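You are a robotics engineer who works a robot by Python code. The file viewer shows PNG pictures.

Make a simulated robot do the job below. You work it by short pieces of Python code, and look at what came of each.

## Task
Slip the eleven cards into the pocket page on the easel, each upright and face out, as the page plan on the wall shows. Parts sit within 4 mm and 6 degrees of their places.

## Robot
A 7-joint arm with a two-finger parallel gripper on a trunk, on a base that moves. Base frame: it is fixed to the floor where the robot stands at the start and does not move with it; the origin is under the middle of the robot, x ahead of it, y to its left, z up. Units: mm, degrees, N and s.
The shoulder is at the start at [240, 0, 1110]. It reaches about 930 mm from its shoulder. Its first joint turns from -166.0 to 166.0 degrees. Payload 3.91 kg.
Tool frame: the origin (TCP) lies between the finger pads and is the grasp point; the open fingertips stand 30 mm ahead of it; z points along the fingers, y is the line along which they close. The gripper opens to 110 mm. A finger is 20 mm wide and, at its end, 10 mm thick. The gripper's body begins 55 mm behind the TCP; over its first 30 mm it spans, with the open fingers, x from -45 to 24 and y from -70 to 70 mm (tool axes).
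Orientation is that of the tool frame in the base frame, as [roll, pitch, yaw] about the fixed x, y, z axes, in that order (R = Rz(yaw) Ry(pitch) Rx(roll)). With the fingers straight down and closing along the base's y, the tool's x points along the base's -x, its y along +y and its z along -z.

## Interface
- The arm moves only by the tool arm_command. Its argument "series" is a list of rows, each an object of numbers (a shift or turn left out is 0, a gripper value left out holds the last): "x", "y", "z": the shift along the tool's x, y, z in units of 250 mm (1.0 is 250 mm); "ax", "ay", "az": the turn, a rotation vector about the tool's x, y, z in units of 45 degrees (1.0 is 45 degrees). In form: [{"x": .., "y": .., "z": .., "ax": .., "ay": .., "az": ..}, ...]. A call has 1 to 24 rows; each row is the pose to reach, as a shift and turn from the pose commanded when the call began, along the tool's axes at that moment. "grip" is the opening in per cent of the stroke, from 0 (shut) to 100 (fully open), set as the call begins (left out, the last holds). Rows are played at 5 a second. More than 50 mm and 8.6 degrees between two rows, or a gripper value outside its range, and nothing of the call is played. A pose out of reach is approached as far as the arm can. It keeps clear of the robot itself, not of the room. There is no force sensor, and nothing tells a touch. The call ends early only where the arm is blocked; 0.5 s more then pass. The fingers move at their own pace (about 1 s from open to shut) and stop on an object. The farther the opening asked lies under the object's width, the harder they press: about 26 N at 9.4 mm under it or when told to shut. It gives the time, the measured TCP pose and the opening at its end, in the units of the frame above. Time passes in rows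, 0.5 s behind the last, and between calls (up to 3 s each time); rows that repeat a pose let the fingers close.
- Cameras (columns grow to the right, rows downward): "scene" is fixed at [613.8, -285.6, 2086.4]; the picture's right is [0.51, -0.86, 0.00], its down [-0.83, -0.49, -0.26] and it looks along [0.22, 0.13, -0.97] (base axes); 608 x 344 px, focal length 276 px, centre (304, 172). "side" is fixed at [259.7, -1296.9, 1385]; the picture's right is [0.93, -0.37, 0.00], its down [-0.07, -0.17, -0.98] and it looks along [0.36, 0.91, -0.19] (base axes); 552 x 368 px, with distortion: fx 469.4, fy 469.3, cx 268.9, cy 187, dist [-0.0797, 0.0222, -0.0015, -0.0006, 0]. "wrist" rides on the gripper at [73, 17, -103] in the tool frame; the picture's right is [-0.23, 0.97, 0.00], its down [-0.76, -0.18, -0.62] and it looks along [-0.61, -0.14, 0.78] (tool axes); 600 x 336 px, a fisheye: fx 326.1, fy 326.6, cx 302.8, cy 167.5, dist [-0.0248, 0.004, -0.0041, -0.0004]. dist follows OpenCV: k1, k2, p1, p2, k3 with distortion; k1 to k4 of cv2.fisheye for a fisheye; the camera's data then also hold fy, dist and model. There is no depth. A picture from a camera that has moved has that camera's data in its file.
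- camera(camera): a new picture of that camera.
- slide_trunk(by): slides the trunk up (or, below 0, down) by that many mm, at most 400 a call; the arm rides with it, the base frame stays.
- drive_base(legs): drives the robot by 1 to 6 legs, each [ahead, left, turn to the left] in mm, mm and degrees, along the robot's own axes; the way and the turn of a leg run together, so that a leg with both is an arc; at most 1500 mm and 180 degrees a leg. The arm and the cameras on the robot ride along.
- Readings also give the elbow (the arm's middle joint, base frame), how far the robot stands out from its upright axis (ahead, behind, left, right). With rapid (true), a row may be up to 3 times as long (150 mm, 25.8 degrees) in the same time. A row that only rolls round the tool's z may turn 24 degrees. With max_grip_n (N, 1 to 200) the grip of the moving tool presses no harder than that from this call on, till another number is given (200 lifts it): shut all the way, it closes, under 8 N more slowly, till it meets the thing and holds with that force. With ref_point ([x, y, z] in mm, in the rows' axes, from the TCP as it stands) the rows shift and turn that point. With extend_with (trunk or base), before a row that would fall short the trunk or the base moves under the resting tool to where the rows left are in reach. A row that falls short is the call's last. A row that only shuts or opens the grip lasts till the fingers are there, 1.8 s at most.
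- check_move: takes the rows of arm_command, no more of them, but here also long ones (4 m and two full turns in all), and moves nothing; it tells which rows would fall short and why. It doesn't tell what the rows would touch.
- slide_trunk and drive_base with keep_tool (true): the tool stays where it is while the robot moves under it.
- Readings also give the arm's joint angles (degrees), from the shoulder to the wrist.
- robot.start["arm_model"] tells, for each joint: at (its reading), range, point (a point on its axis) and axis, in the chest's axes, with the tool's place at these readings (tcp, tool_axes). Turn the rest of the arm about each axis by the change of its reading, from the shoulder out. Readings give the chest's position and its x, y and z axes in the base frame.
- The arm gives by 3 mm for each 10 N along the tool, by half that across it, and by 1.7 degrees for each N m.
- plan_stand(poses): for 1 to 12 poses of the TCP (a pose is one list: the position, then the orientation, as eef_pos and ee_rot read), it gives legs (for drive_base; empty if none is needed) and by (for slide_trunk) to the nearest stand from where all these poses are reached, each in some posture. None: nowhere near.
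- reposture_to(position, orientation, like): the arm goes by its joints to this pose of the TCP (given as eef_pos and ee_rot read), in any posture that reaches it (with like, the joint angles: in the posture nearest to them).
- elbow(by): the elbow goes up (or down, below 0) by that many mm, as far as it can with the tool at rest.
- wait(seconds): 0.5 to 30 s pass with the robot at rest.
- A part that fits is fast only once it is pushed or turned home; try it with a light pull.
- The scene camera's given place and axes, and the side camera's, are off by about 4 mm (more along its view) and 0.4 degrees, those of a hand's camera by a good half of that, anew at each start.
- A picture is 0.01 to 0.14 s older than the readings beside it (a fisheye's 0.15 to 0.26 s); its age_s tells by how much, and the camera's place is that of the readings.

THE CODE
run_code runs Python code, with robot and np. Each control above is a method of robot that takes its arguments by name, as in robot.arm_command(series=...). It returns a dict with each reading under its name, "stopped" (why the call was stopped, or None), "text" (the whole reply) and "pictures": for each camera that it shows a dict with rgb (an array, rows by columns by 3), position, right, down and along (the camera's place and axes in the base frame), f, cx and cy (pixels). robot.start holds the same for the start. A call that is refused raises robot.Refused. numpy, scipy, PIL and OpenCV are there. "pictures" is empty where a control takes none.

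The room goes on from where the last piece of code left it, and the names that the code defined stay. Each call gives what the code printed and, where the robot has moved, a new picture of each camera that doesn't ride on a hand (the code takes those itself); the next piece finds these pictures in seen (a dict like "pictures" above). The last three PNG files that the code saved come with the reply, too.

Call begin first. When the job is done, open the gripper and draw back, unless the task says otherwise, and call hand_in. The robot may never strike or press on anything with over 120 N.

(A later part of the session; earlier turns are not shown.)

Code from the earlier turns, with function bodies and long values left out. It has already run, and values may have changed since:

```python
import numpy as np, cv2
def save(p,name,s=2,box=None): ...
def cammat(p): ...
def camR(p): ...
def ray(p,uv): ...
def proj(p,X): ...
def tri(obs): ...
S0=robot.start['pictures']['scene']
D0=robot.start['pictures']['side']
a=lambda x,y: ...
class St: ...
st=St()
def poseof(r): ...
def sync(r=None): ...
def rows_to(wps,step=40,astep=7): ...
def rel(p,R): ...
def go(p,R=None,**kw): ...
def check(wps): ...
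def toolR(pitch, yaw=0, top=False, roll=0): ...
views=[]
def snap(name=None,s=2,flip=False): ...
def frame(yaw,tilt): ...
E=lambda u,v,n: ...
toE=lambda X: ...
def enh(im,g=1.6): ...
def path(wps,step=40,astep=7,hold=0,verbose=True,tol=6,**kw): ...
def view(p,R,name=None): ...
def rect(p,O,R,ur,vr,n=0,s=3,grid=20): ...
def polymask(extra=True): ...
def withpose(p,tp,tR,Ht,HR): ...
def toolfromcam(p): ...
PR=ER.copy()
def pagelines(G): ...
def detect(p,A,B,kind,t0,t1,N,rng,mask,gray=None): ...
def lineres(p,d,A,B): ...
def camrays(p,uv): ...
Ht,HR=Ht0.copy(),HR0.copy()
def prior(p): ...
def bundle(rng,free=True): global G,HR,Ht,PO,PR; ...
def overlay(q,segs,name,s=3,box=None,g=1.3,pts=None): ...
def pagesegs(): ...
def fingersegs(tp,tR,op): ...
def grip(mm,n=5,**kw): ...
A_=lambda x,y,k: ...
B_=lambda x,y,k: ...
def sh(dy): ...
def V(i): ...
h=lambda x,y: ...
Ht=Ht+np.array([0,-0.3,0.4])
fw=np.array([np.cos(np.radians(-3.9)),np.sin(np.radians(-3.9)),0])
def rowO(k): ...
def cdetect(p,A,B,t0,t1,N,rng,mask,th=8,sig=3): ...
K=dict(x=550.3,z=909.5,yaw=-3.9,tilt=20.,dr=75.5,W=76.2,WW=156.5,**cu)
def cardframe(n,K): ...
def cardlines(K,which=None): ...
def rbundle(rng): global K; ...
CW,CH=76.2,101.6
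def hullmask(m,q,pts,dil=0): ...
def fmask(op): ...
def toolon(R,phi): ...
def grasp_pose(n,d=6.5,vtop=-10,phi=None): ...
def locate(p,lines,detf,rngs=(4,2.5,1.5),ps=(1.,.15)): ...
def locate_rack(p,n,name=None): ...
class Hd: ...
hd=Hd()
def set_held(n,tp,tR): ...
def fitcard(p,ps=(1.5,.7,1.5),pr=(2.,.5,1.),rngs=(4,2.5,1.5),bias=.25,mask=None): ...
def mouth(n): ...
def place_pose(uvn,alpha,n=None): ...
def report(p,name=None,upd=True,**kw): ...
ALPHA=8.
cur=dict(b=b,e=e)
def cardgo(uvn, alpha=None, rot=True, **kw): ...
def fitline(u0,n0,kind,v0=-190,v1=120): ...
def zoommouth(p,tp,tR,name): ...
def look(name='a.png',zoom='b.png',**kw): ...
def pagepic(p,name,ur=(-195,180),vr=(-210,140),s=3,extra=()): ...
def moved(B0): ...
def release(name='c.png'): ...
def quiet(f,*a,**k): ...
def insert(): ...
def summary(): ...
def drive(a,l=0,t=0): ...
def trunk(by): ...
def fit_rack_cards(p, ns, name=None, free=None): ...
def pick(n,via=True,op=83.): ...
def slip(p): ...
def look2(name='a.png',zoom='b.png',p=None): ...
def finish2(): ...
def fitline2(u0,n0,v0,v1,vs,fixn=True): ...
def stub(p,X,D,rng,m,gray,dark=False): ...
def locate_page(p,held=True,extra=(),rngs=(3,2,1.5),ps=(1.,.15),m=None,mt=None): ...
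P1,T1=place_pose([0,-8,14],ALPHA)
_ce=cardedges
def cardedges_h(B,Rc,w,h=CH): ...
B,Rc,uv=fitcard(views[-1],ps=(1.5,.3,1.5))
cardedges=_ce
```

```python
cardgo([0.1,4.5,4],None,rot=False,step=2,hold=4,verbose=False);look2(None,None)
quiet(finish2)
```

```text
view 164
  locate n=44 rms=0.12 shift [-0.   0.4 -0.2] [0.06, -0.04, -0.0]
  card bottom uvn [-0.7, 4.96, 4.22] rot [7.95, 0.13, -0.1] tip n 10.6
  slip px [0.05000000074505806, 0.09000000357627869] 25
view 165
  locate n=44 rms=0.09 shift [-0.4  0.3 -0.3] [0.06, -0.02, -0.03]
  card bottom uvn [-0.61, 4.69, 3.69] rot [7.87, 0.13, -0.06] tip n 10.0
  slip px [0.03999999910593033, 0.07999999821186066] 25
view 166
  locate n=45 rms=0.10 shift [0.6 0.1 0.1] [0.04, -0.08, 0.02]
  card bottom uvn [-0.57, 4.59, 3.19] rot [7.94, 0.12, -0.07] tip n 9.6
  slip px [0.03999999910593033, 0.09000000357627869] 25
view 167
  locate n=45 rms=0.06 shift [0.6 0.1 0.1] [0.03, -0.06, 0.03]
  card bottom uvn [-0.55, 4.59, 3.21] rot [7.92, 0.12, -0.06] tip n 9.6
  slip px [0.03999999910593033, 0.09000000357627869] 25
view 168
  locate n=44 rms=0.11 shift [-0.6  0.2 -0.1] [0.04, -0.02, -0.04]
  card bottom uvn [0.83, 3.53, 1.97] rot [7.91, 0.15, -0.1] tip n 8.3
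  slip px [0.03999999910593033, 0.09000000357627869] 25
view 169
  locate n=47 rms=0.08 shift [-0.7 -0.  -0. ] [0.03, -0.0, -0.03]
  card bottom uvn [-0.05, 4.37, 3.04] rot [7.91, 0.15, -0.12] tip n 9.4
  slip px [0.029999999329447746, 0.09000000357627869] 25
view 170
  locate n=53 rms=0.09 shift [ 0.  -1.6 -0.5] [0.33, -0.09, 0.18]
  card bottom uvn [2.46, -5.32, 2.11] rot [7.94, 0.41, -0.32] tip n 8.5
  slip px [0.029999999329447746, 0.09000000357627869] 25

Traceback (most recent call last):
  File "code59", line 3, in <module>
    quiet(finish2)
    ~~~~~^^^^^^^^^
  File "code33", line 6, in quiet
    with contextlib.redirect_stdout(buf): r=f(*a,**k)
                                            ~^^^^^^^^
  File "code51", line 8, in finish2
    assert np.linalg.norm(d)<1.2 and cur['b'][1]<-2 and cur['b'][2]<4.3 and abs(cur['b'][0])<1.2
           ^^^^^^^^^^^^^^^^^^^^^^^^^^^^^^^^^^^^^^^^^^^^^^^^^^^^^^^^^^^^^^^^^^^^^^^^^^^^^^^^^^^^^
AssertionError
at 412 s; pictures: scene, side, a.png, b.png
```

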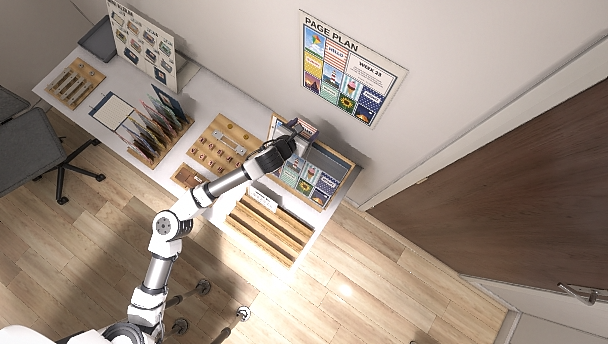

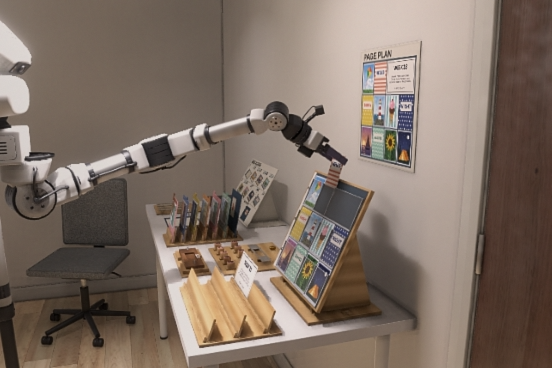

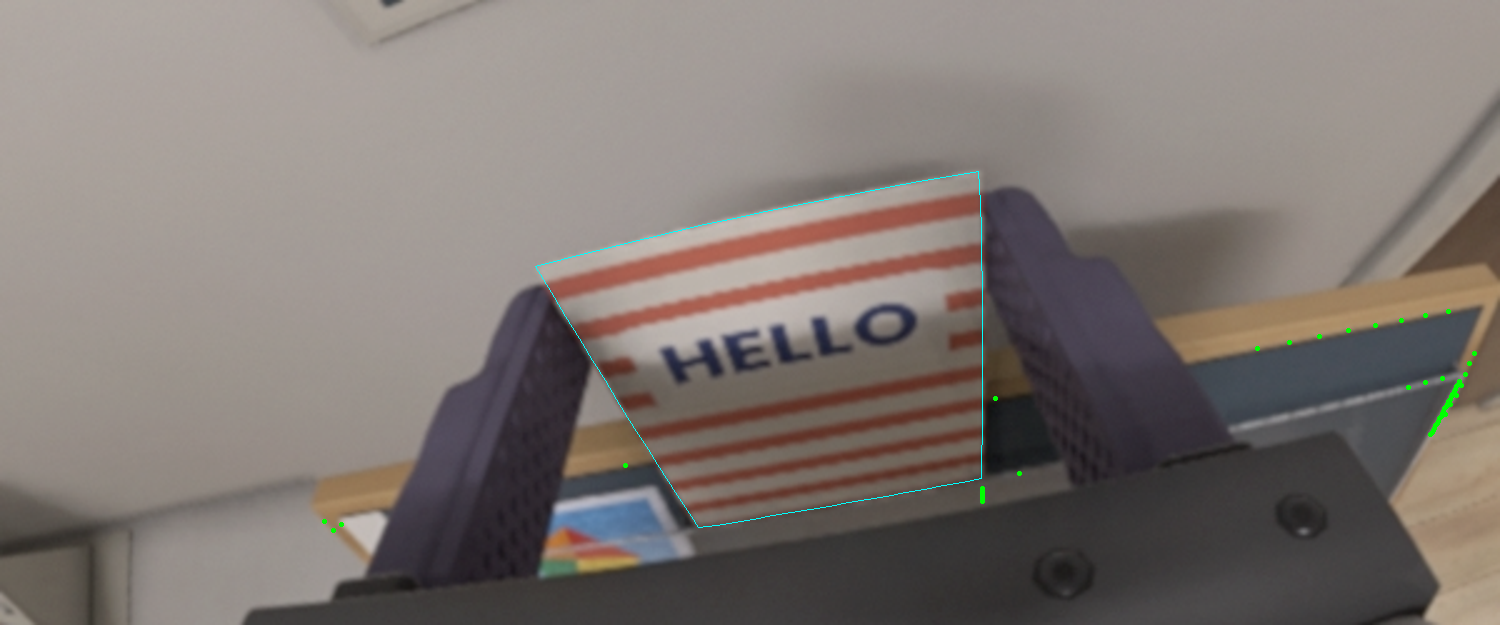

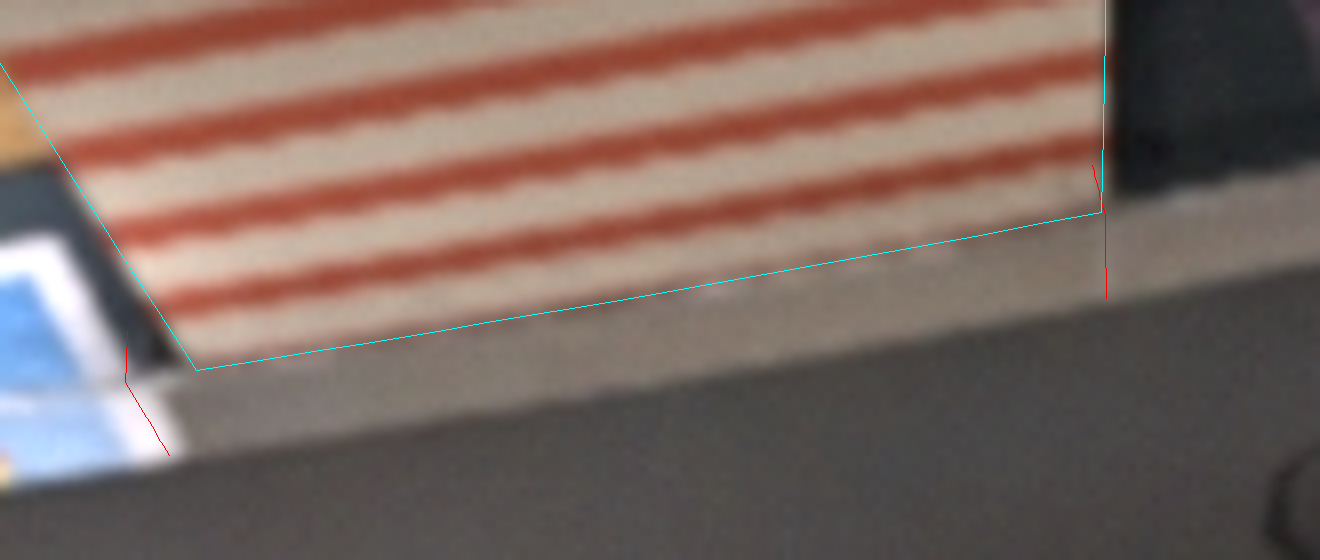

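```python
st.last=robot.wait(seconds=1);look2('a.png','b.png');print((np.array(st.last['eef_pos'])-st.p)@PR,st.last['joint angles'])
save(enh(views[-1]['rgb'][160:215,360:420],1.0),'c.png',16)
```

```text
view 171
  locate n=51 rms=0.13 shift [ 0.  -1.3 -0.3] [0.29, -0.09, 0.16]
  card bottom uvn [2.22, -5.03, 2.22] rot [7.95, 0.37, -0.29] tip n 8.6
  slip px [0.029999999329447746, 0.09000000357627869] 25
[1. 0. 1.] [-19.5, 104.0, 80.4, 52.8, 115.1, 58.1, -36.1]
at 413 s; pictures: scene, side, a.png, b.png, c.png
```

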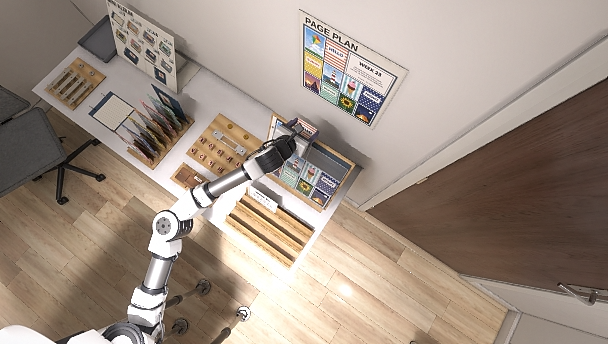

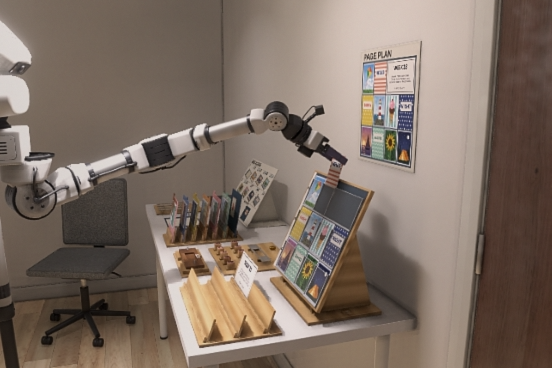

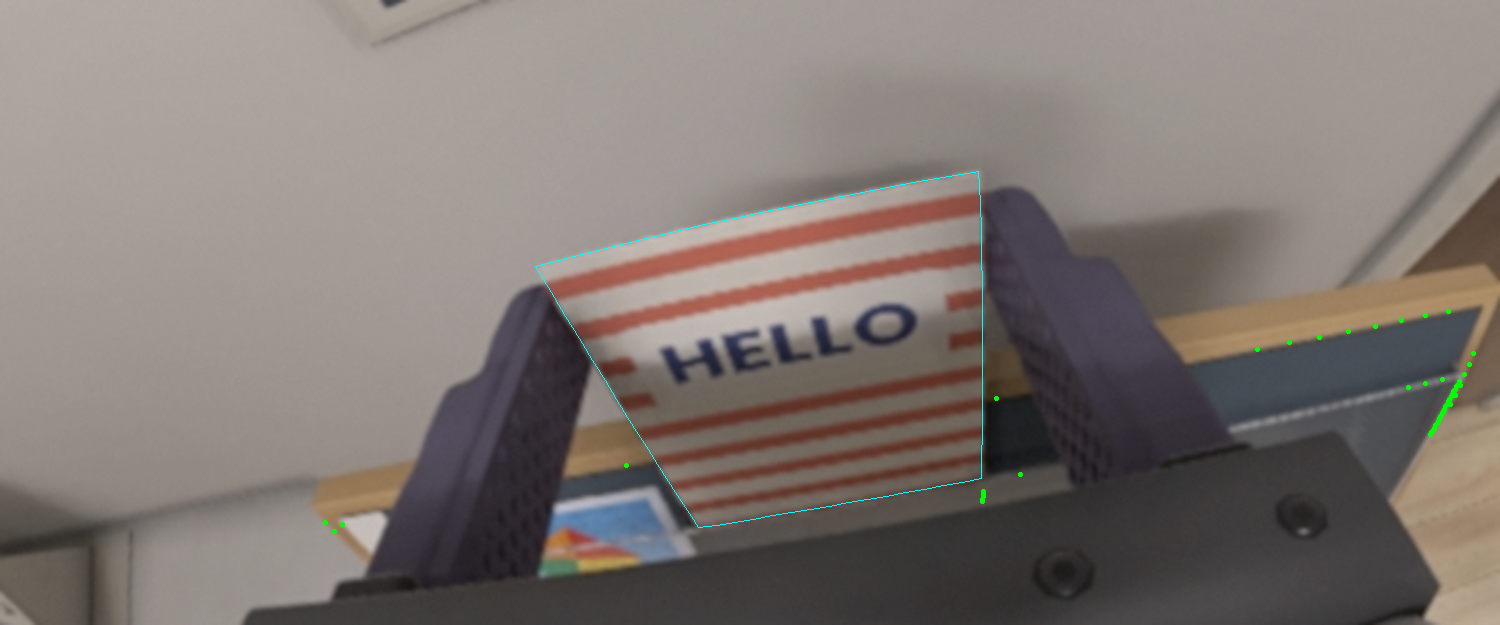

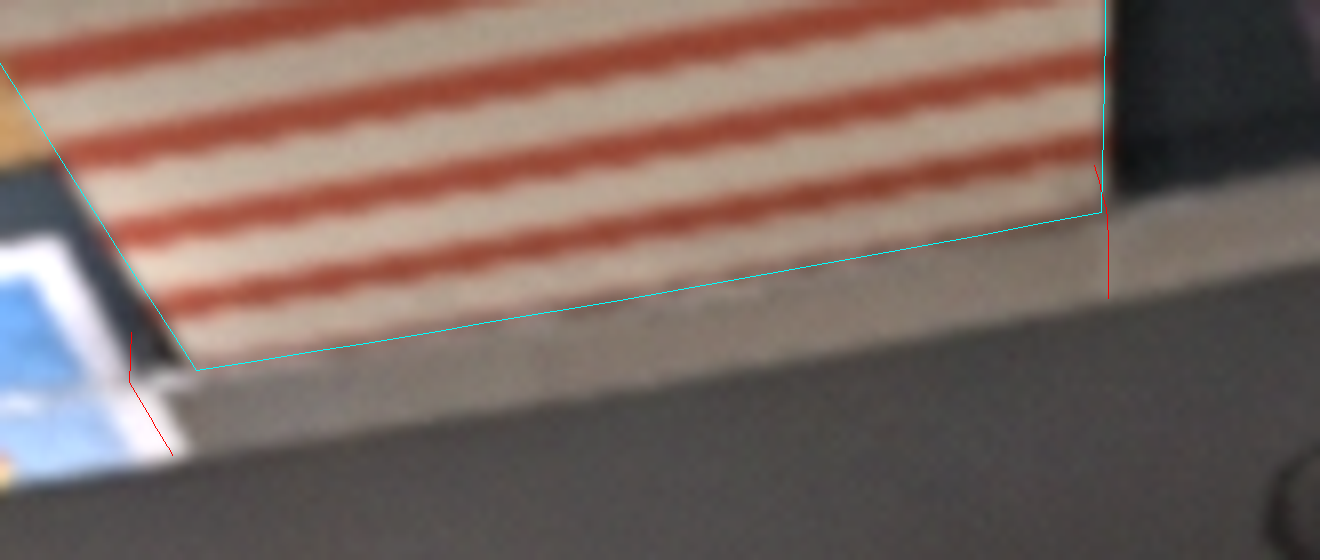

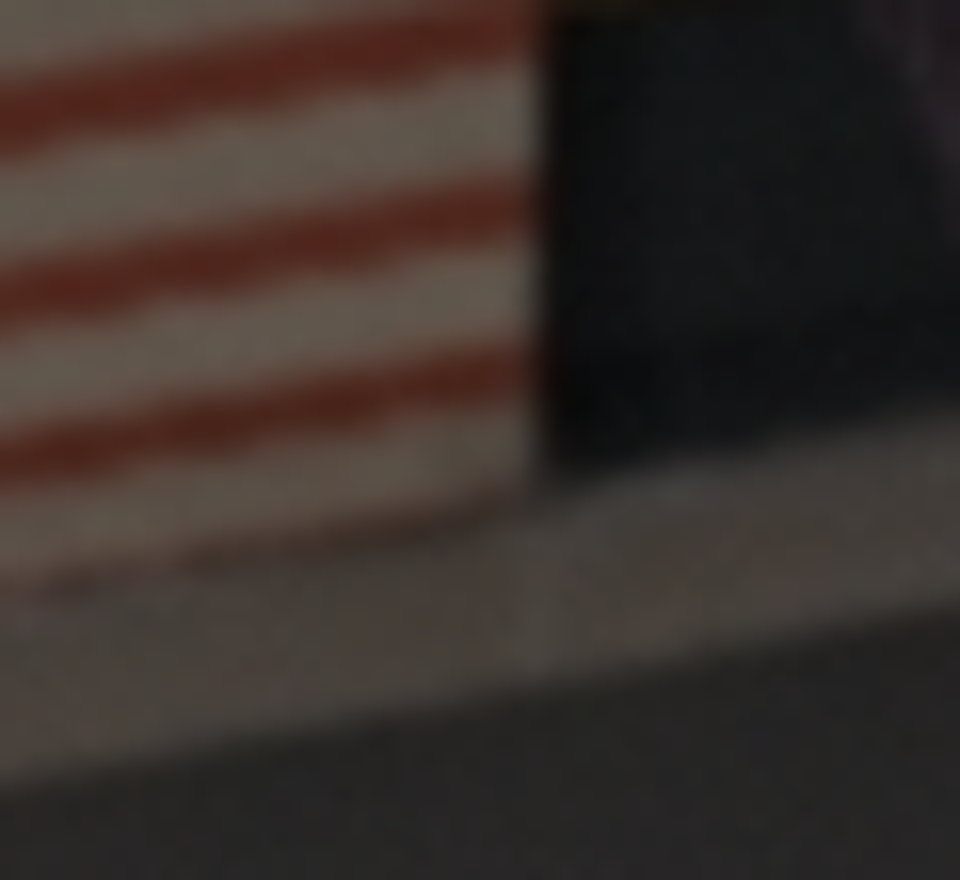

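```python
cardgo([0.2,-3,2.5],None,rot=False,step=1,hold=4,verbose=False);look2()
for it in range(3):
    if abs(cur['b'][0])<.6: break
    cardgo([cur['b'][0]*.3,-3,2.5],None,rot=False,step=1,hold=4,verbose=False);look2()
```

```text
view 172
  locate n=48 rms=0.11 shift [ 0.3 -1.3 -1.5] [0.26, -0.09, 0.1]
  card bottom uvn [0.55, -3.07, 1.69] rot [8.0, 0.15, -0.03] tip n 8.2
  slip px [0.05999999865889549, 0.05999999865889549] 25
at 415 s; pictures: scene, side, a.png, b.png
```

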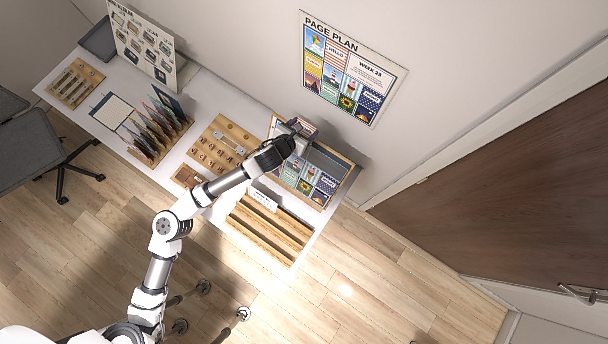

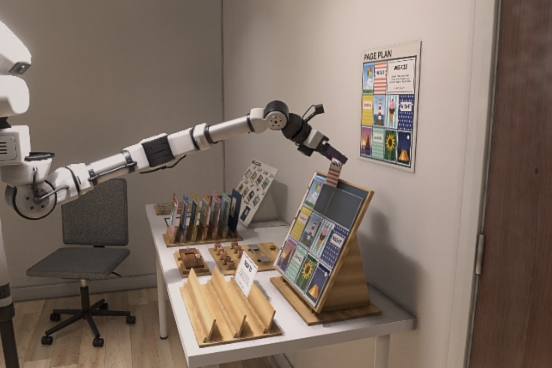

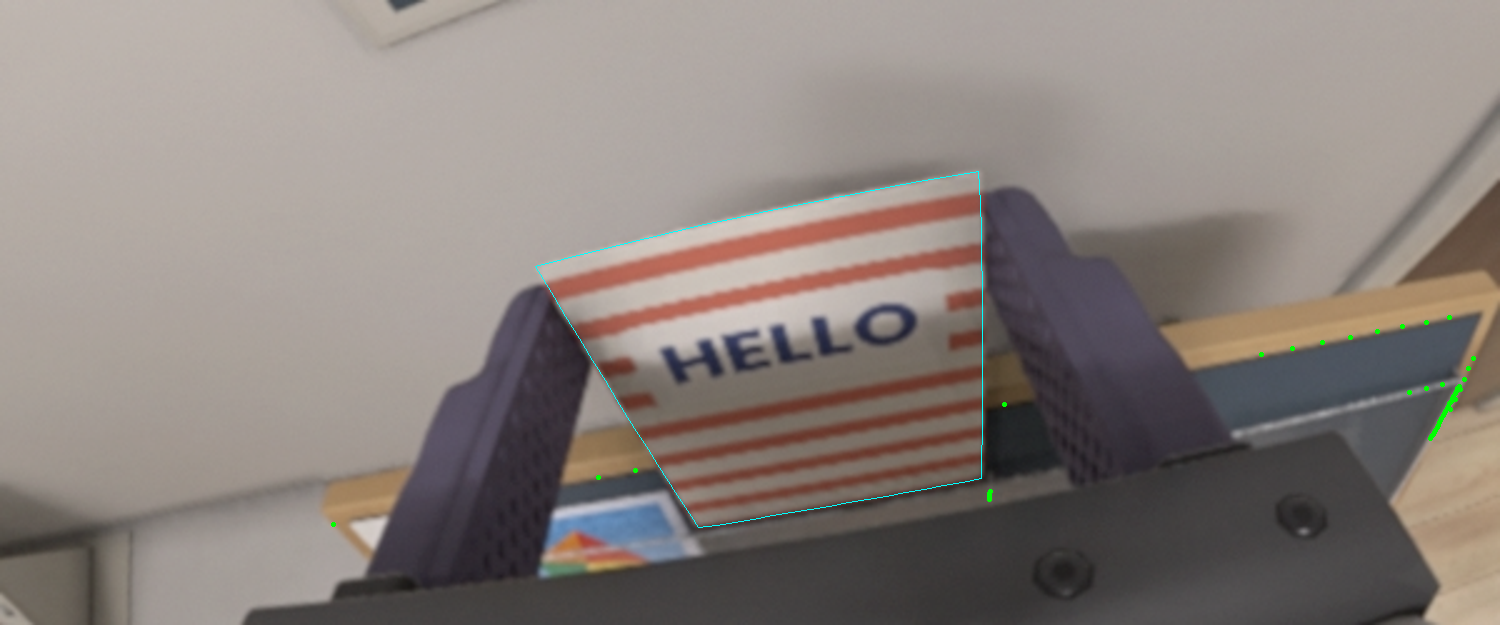

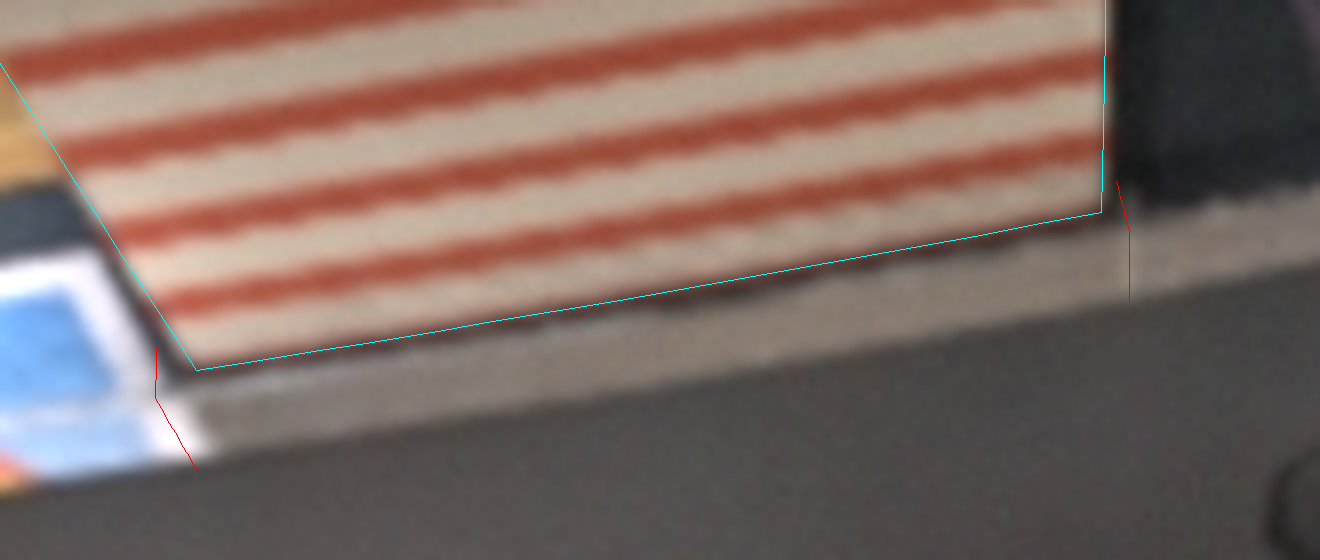

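```python
cardgo([0.,-10,2.3],7.5,rot=False,step=1.5,hold=3,verbose=False);d=look2()
assert np.linalg.norm(d)<.8 and abs(cur['b'][0])<1.3
cardgo([cur['b'][0]*.3,-22,2.3],6.9,rot=False,step=2,hold=3,verbose=False);d=look2()
```

```text
view 173
  locate n=56 rms=0.09 shift [ 0.5  0.1 -0.7] [0.04, -0.04, -0.01]
  card bottom uvn [-1.38, -9.37, 1.98] rot [7.49, 0.08, -0.06] tip n 7.7
  slip px [0.17000000178813934, 0.14000000059604645] 25
Traceback (most recent call last):
  File "code62", line 3, in <module>
    assert np.linalg.norm(d)<.8 and abs(cur['b'][0])<1.3
           ^^^^^^^^^^^^^^^^^^^^^^^^^^^^^^^^^^^^^^^^^^^^^
AssertionError
at 416 s; pictures: scene, side, a.png, b.png
```

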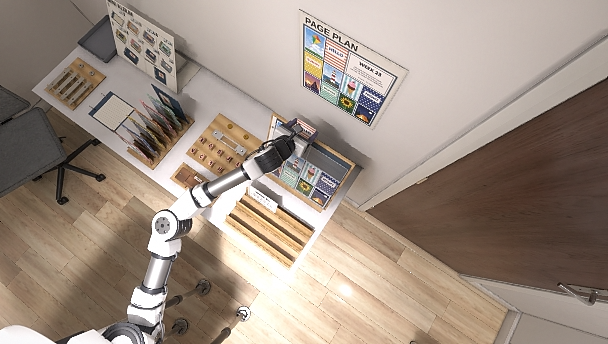

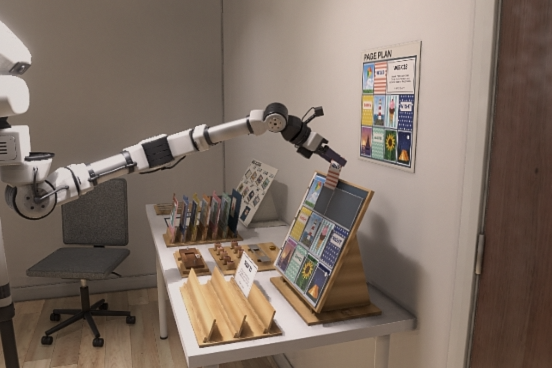

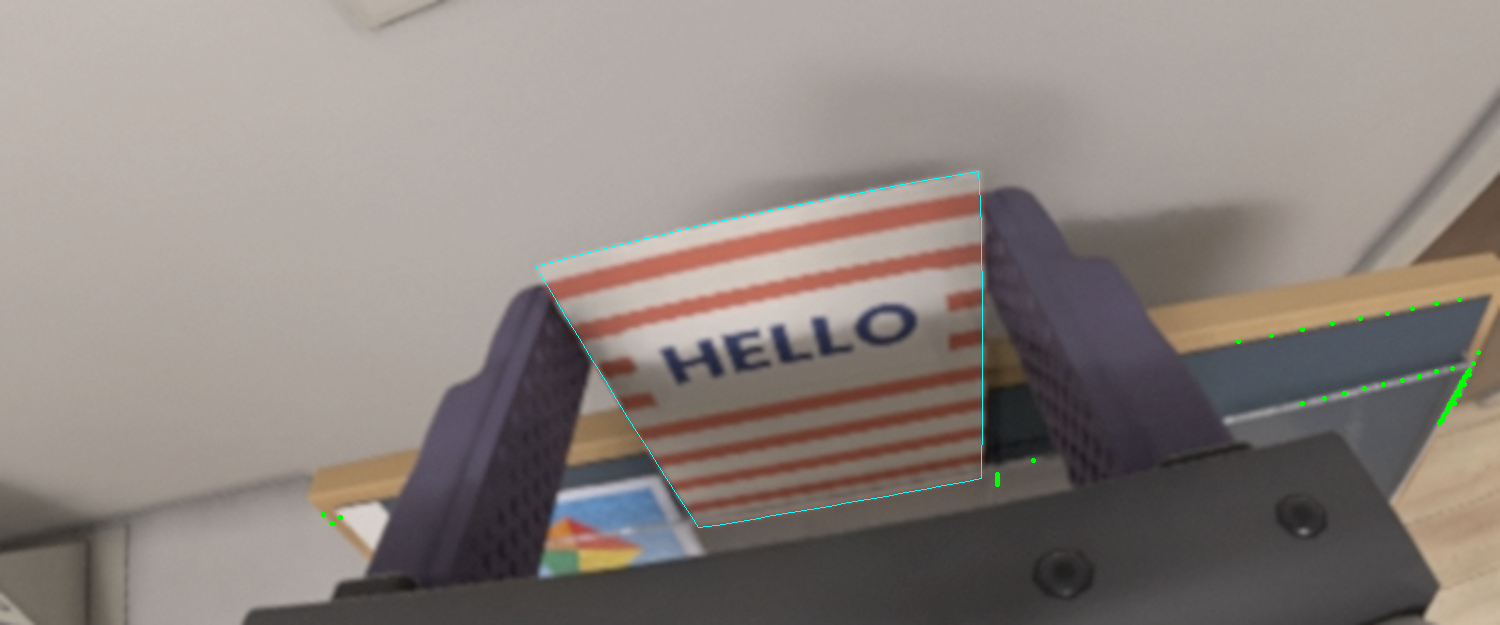

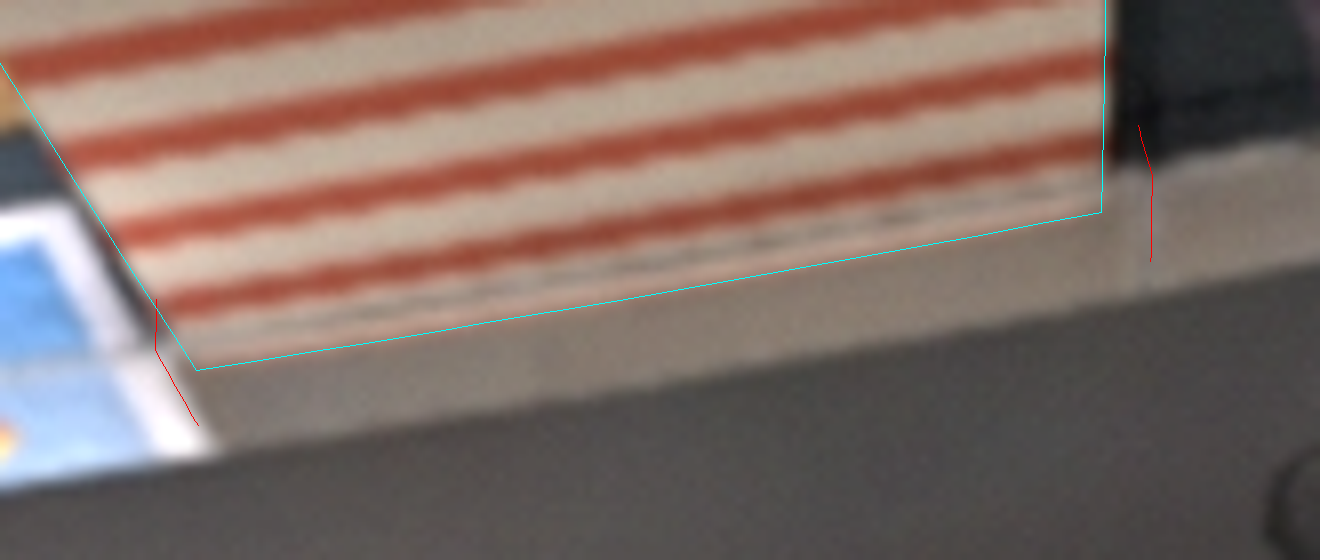

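```python
cardgo([-.5,-12,2.3],7.4,rot=False,step=1,hold=0,verbose=False)
cardgo([-.5,-22,2.3],6.9,rot=False,step=2,hold=3,verbose=False);d=look2()
```

```text
view 174
  locate n=59 rms=0.11 shift [-0.7 -0.1 -0.4] [0.08, -0.06, -0.04]
  card bottom uvn [-1.43, -21.86, 2.94] rot [6.84, 0.19, -0.26] tip n 7.6
  slip px [0.10000000149011612, -0.1599999964237213] 25
at 419 s; pictures: scene, side, a.png, b.png
```

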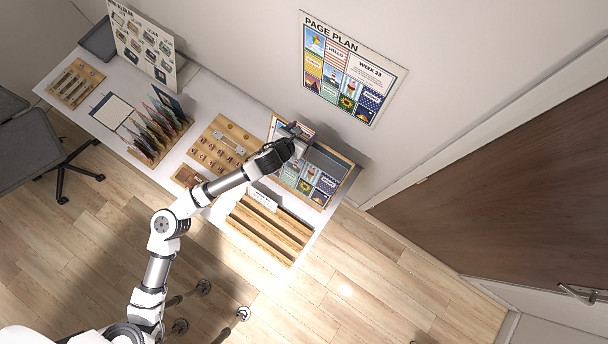

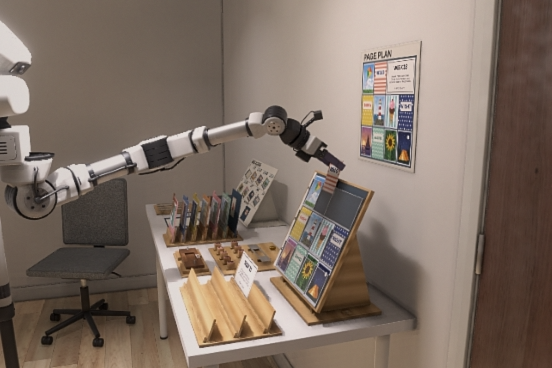

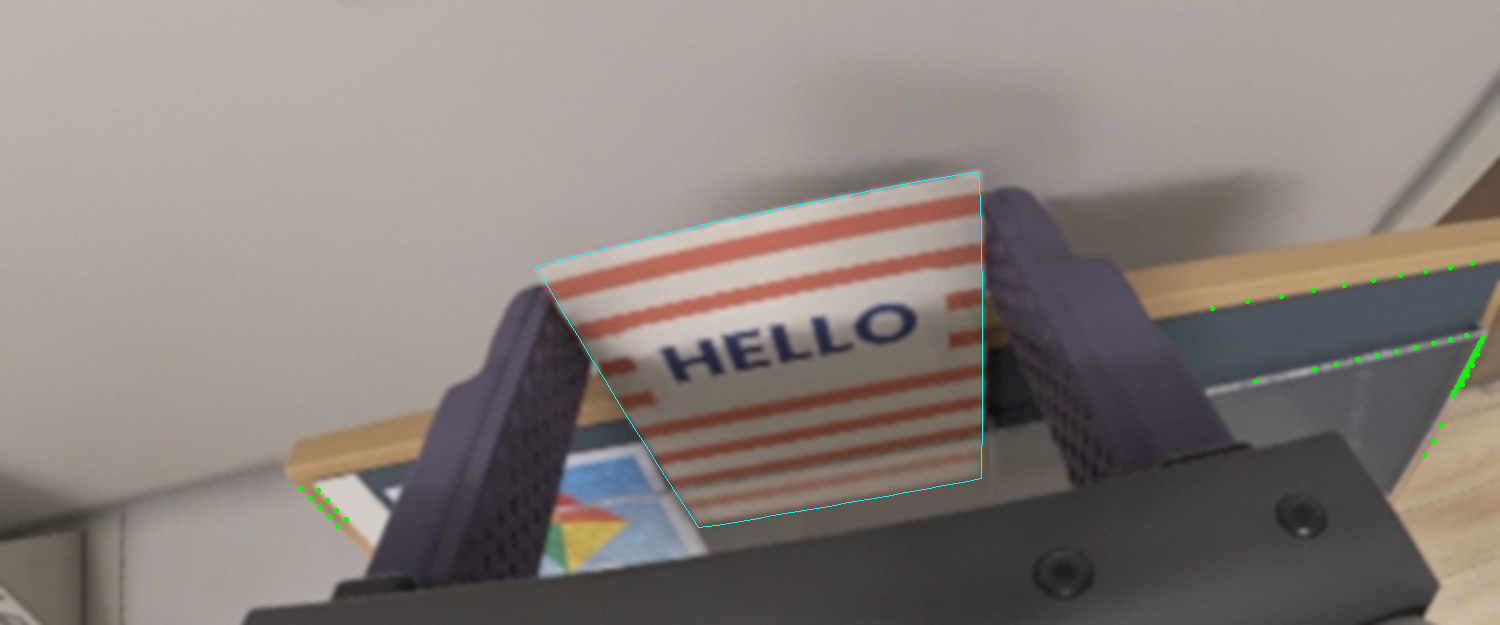

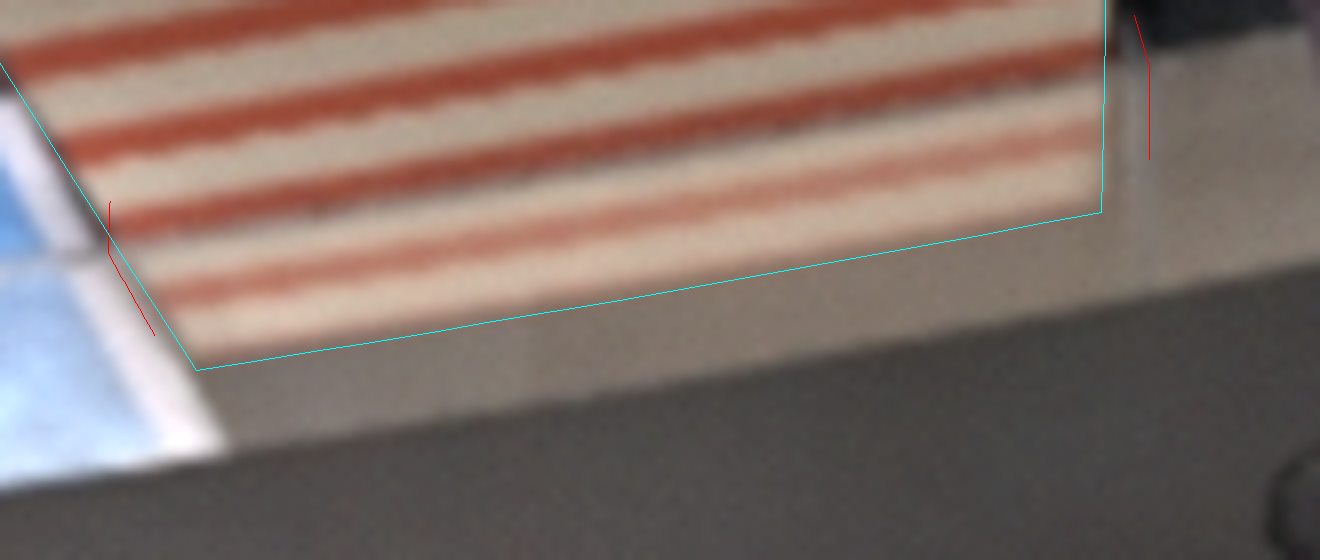

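```python
quiet(release,'a.png')
print(seen.keys())
# wall / plan corners from the wrist views
save(views[20],'b.png',2)
save(views[25],'c.png',2)
```

```text
opening 84.1 None
dict_keys(['scene', 'side'])
at 422 s; pictures: scene, side, a.png, b.png, c.png
```

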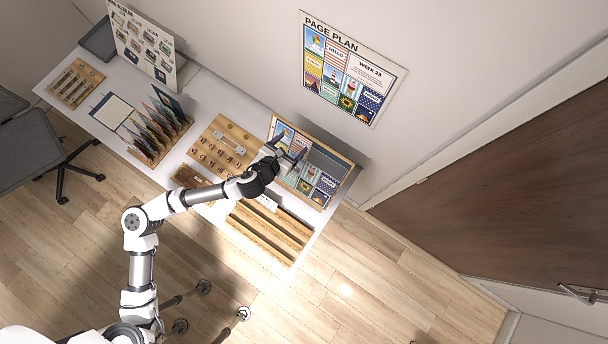

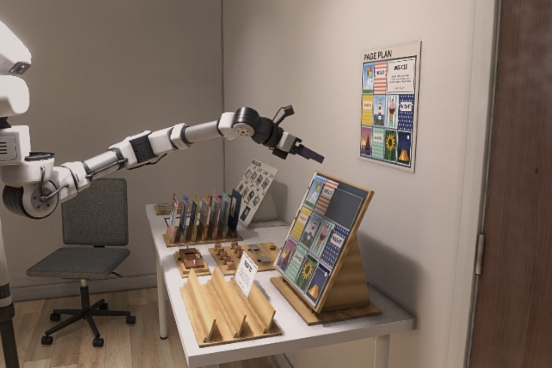

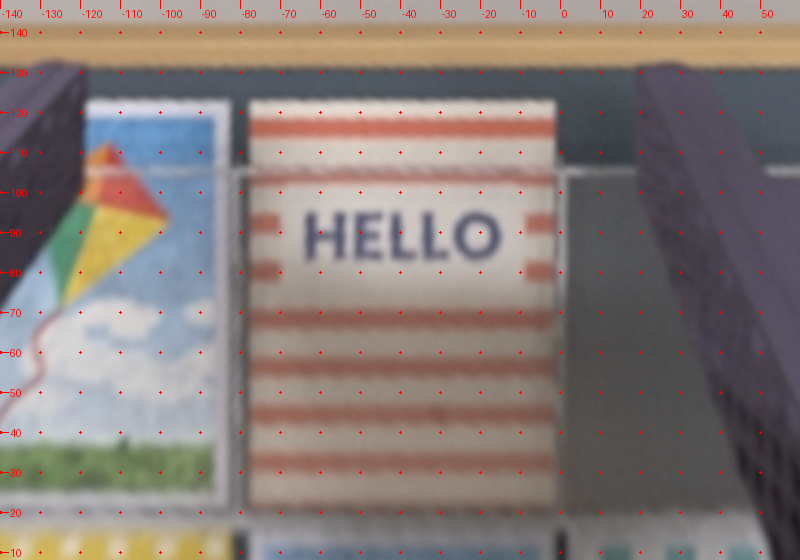

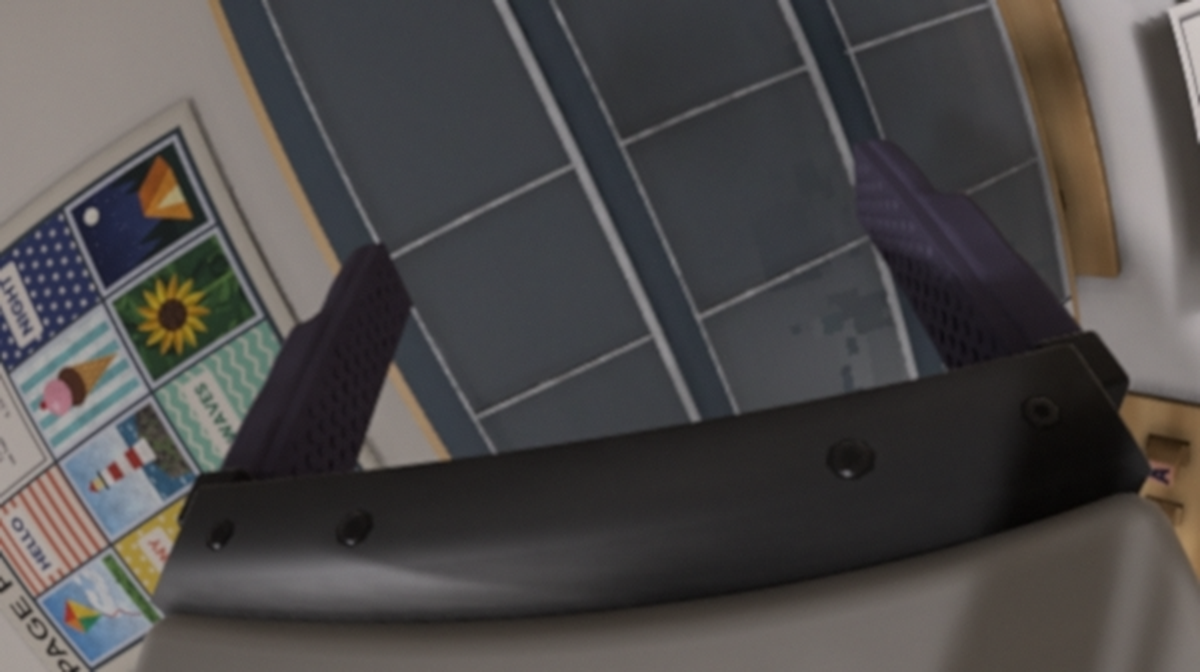

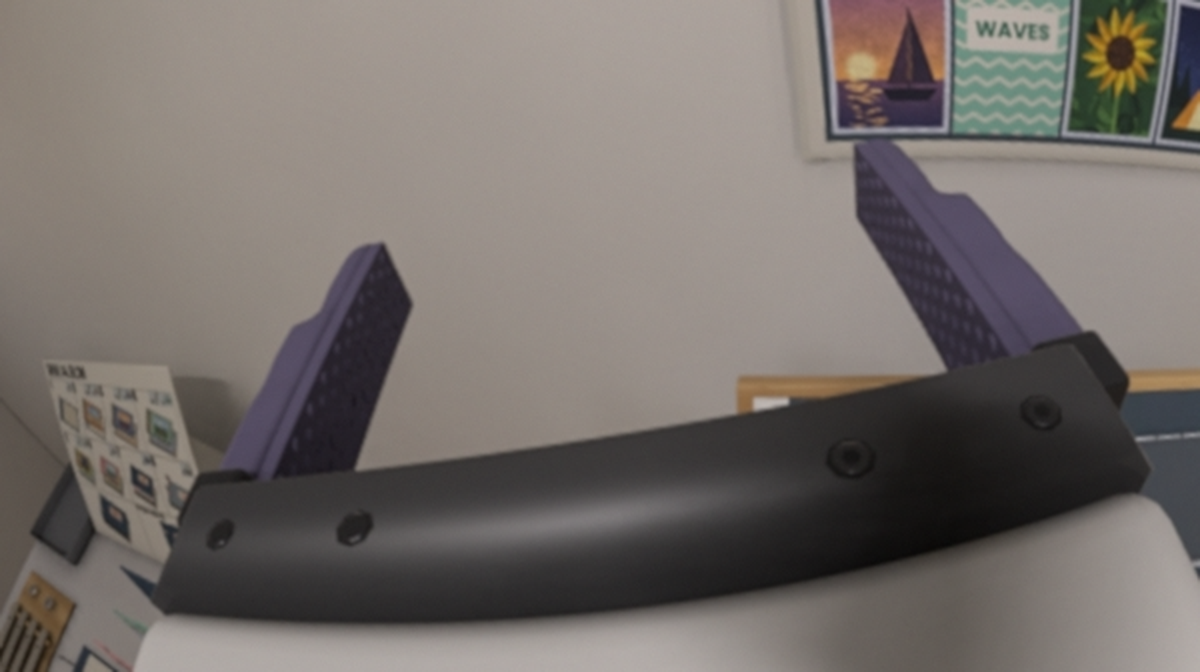

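```python
V25=withpose(views[25],*prior(views[25]),Ht,HR)
X,e=tri([(V(20),h(172,315)),(V25,h(1120,52))]);print('plan sunflower',X,e,'f',X@fw)
for nm,o in [('other rack card top front',[(S0,(122,119)),(D0,b_(137,697))]) ] if False else []: pass
save(seen['scene'],'a.png',5,(100,60,340,320));save(seen['side'],'b.png',5,(140,150,400,368))
for nm,uv in (('stamp A top',[(9,h(210,118)),(12,h(232,250)),(13,h(352,208))]),('stamp D top',[(9,h(200,203)),(12,h(218,343))])):
    print(nm,*tri([(V(i),x) for i,x in uv]))
print(st.last['text'])
```

```text
plan sunflower [1081.  -180.8 1260.7] [0.2, 0.2] f 1090.7605918239105
stamp A top [772.8 168.3 828.5] [0.6, 1.1, 2.0]
stamp D top [710.6 182.3 821.5] [0.2, 0.2]
clock: 422.2
eef_pos: [861.3, -90.2, 1227.2]
ee_rot: [179.8, -62.9, -4.0]
opening: 84.1
joint angles: [-34.8, 104.5, 79.4, 82.2, 124.9, 59.5, -54.9]
elbow: [430.2, 171.0, 1233.7]
joints allow a turn about the tool's z of: [230.0, -150.0]
trunk travel left (down, up): [-655.0, 28.0]
robot x, y, heading: [-116.7, 1.3, -0.1]
stands out: [1012.0, 340.0, 340.0, 340.0]
chest position: [23.1, -0.5, 1139.7]
chest axes: [[1.0, 0.0011, 0.0001], [-0.0011, 1.0, -0.0001], [-0.0001, 0.0001, 1.0]]
at 422 s; pictures: a.png, b.png
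```

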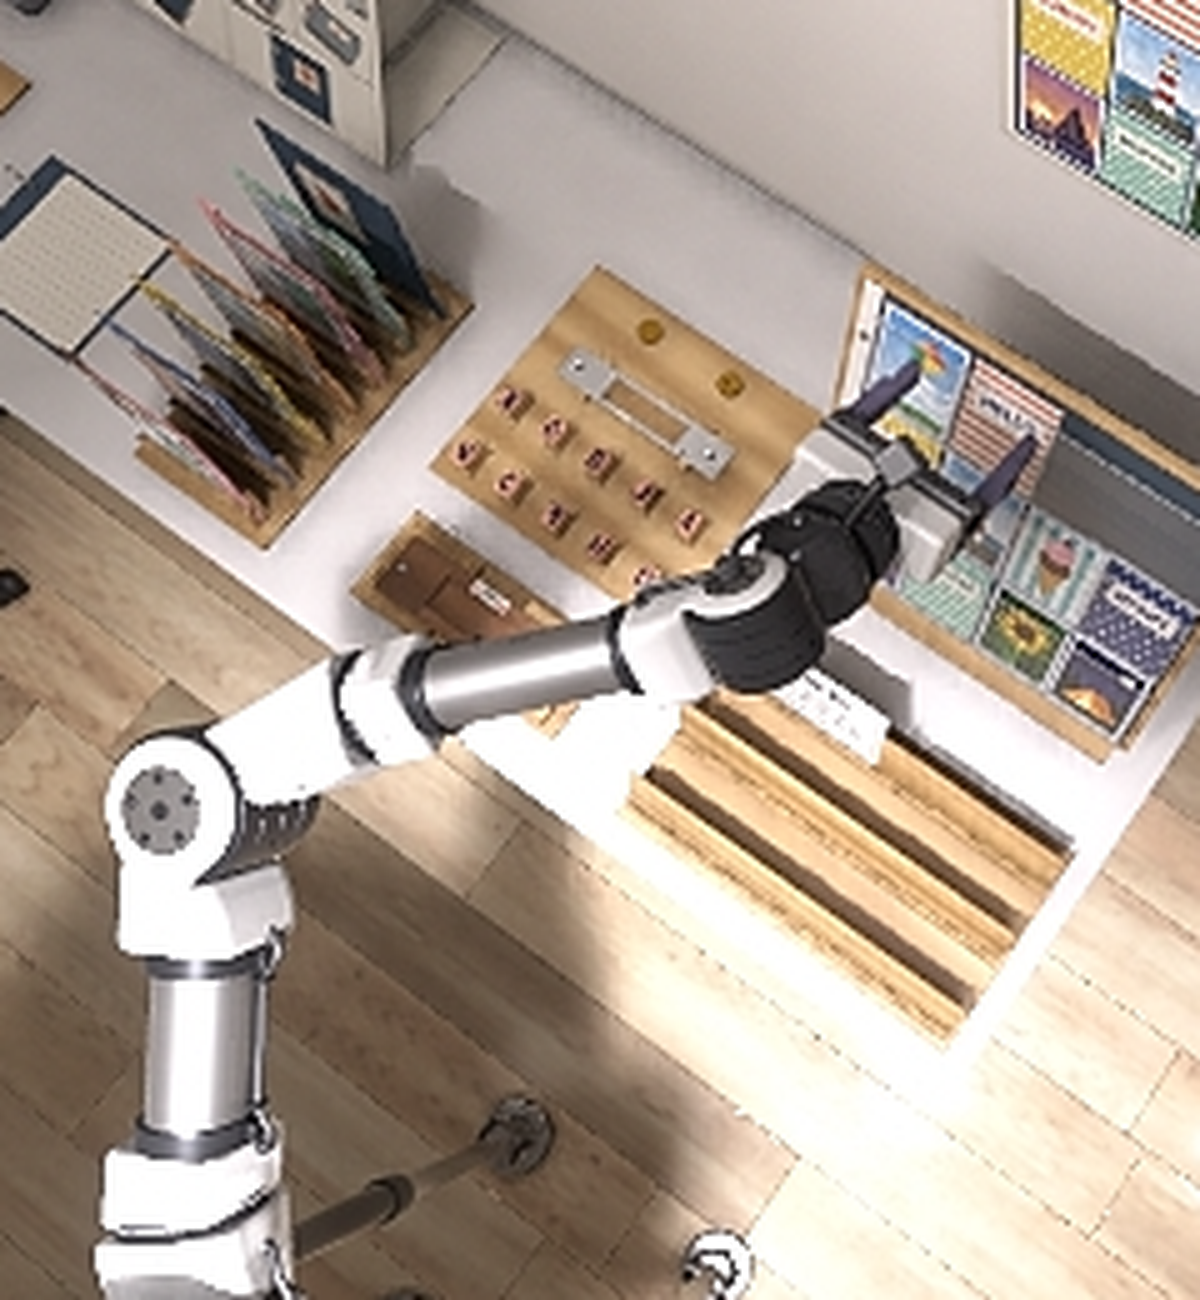

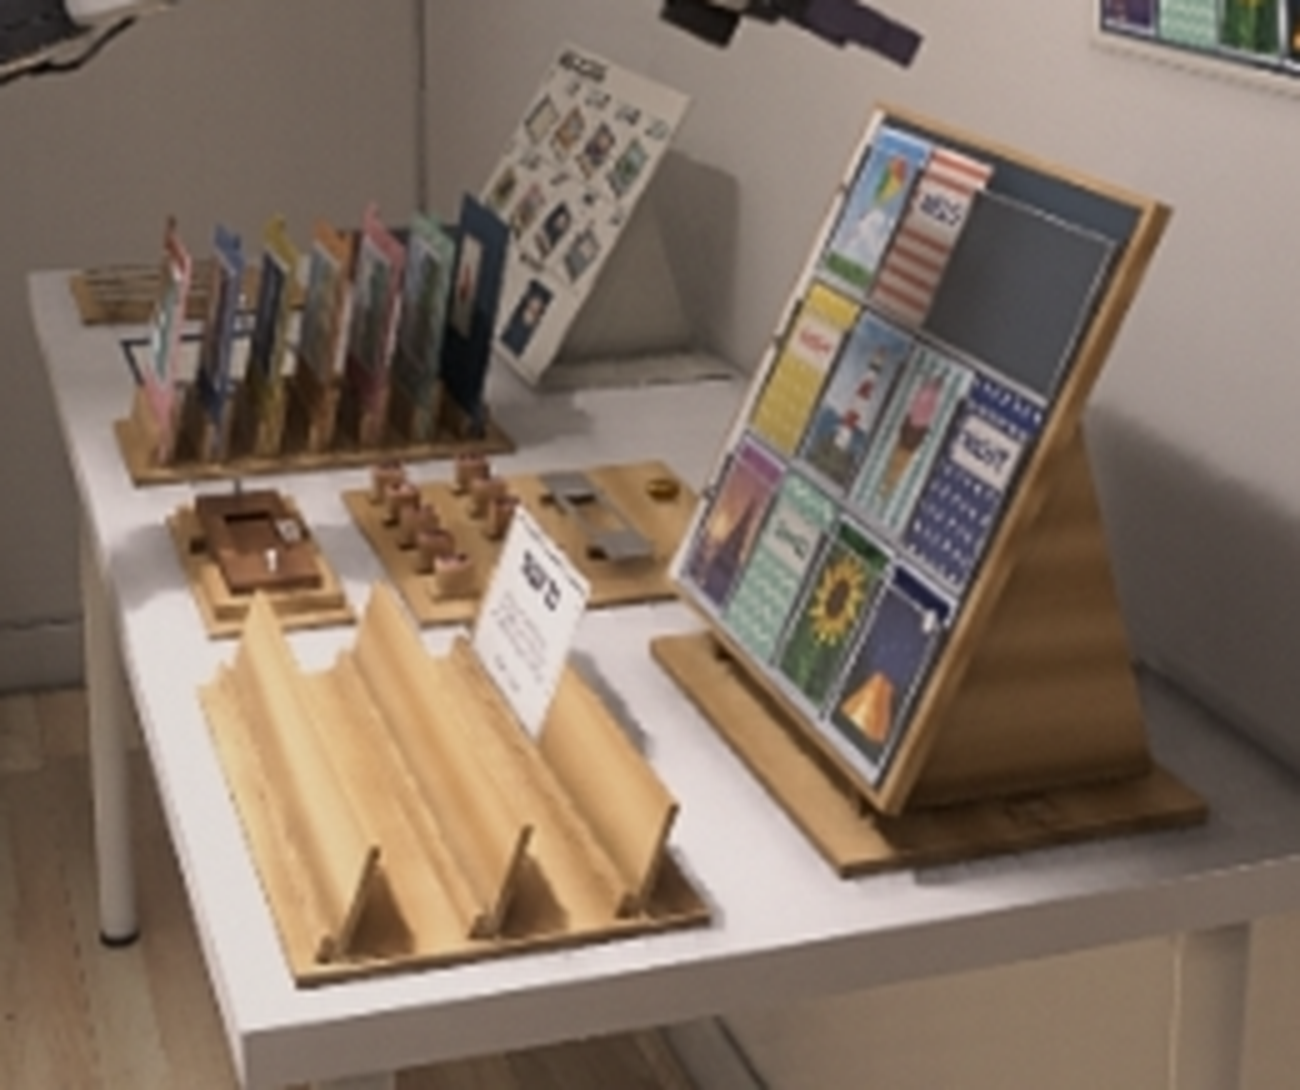

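```python
O,R=cardframe('week',K)
gp,gR=grasp_pose('week')
path([([720,-60,1100],toolR(37,-3.9,True)),(gp+R@[0,15,45],gR)],grip=100,hold=4)
p=snap();tp,tR,k=fit_rack_cards(p,['week'],'a.png',['week'])
tp2,tR2,_=locate_page(p,held=False);print(tp2-tp)
K['week']=k['week']
def pinchR(Rc,beta):
    u,v,n=Rc.T;s,c=np.sin(np.radians(beta)),np.cos(np.radians(beta));z=u*s-v*c
    return np.c_[np.cross(n,z),n,z]
BETA=48.
TP=pinchR(R,BETA)
wp=[(st.p+[10,0,120],st.R),([700,-40,1120],TP)]
print(robot.check_move(series=[rel(*q) for q in rows_to(wp,40,8)])['text'])
```

```text
at [643.  -27.6 938.4] err [ 0.6 -0.9 -0.8] rot err [-0.02, -0.36, -0.23] open 109.7 J [-63.2, 86.1, 100.9, 131.0, 152.3, 66.3, -78.8] t 425.1
view 176
rms 0.09546799005127679 29 [-0.44, 0.12, -0.52, -0.05, -0.05, -0.06, 1.23]
  locate n=4 rms=0.09 shift [-0.1  0.2  0. ] [0.01, -0.0, 0.02]
[0.4 0.1 0.6]
every row is in reach
at 425 s; pictures: scene, side, a.png
```

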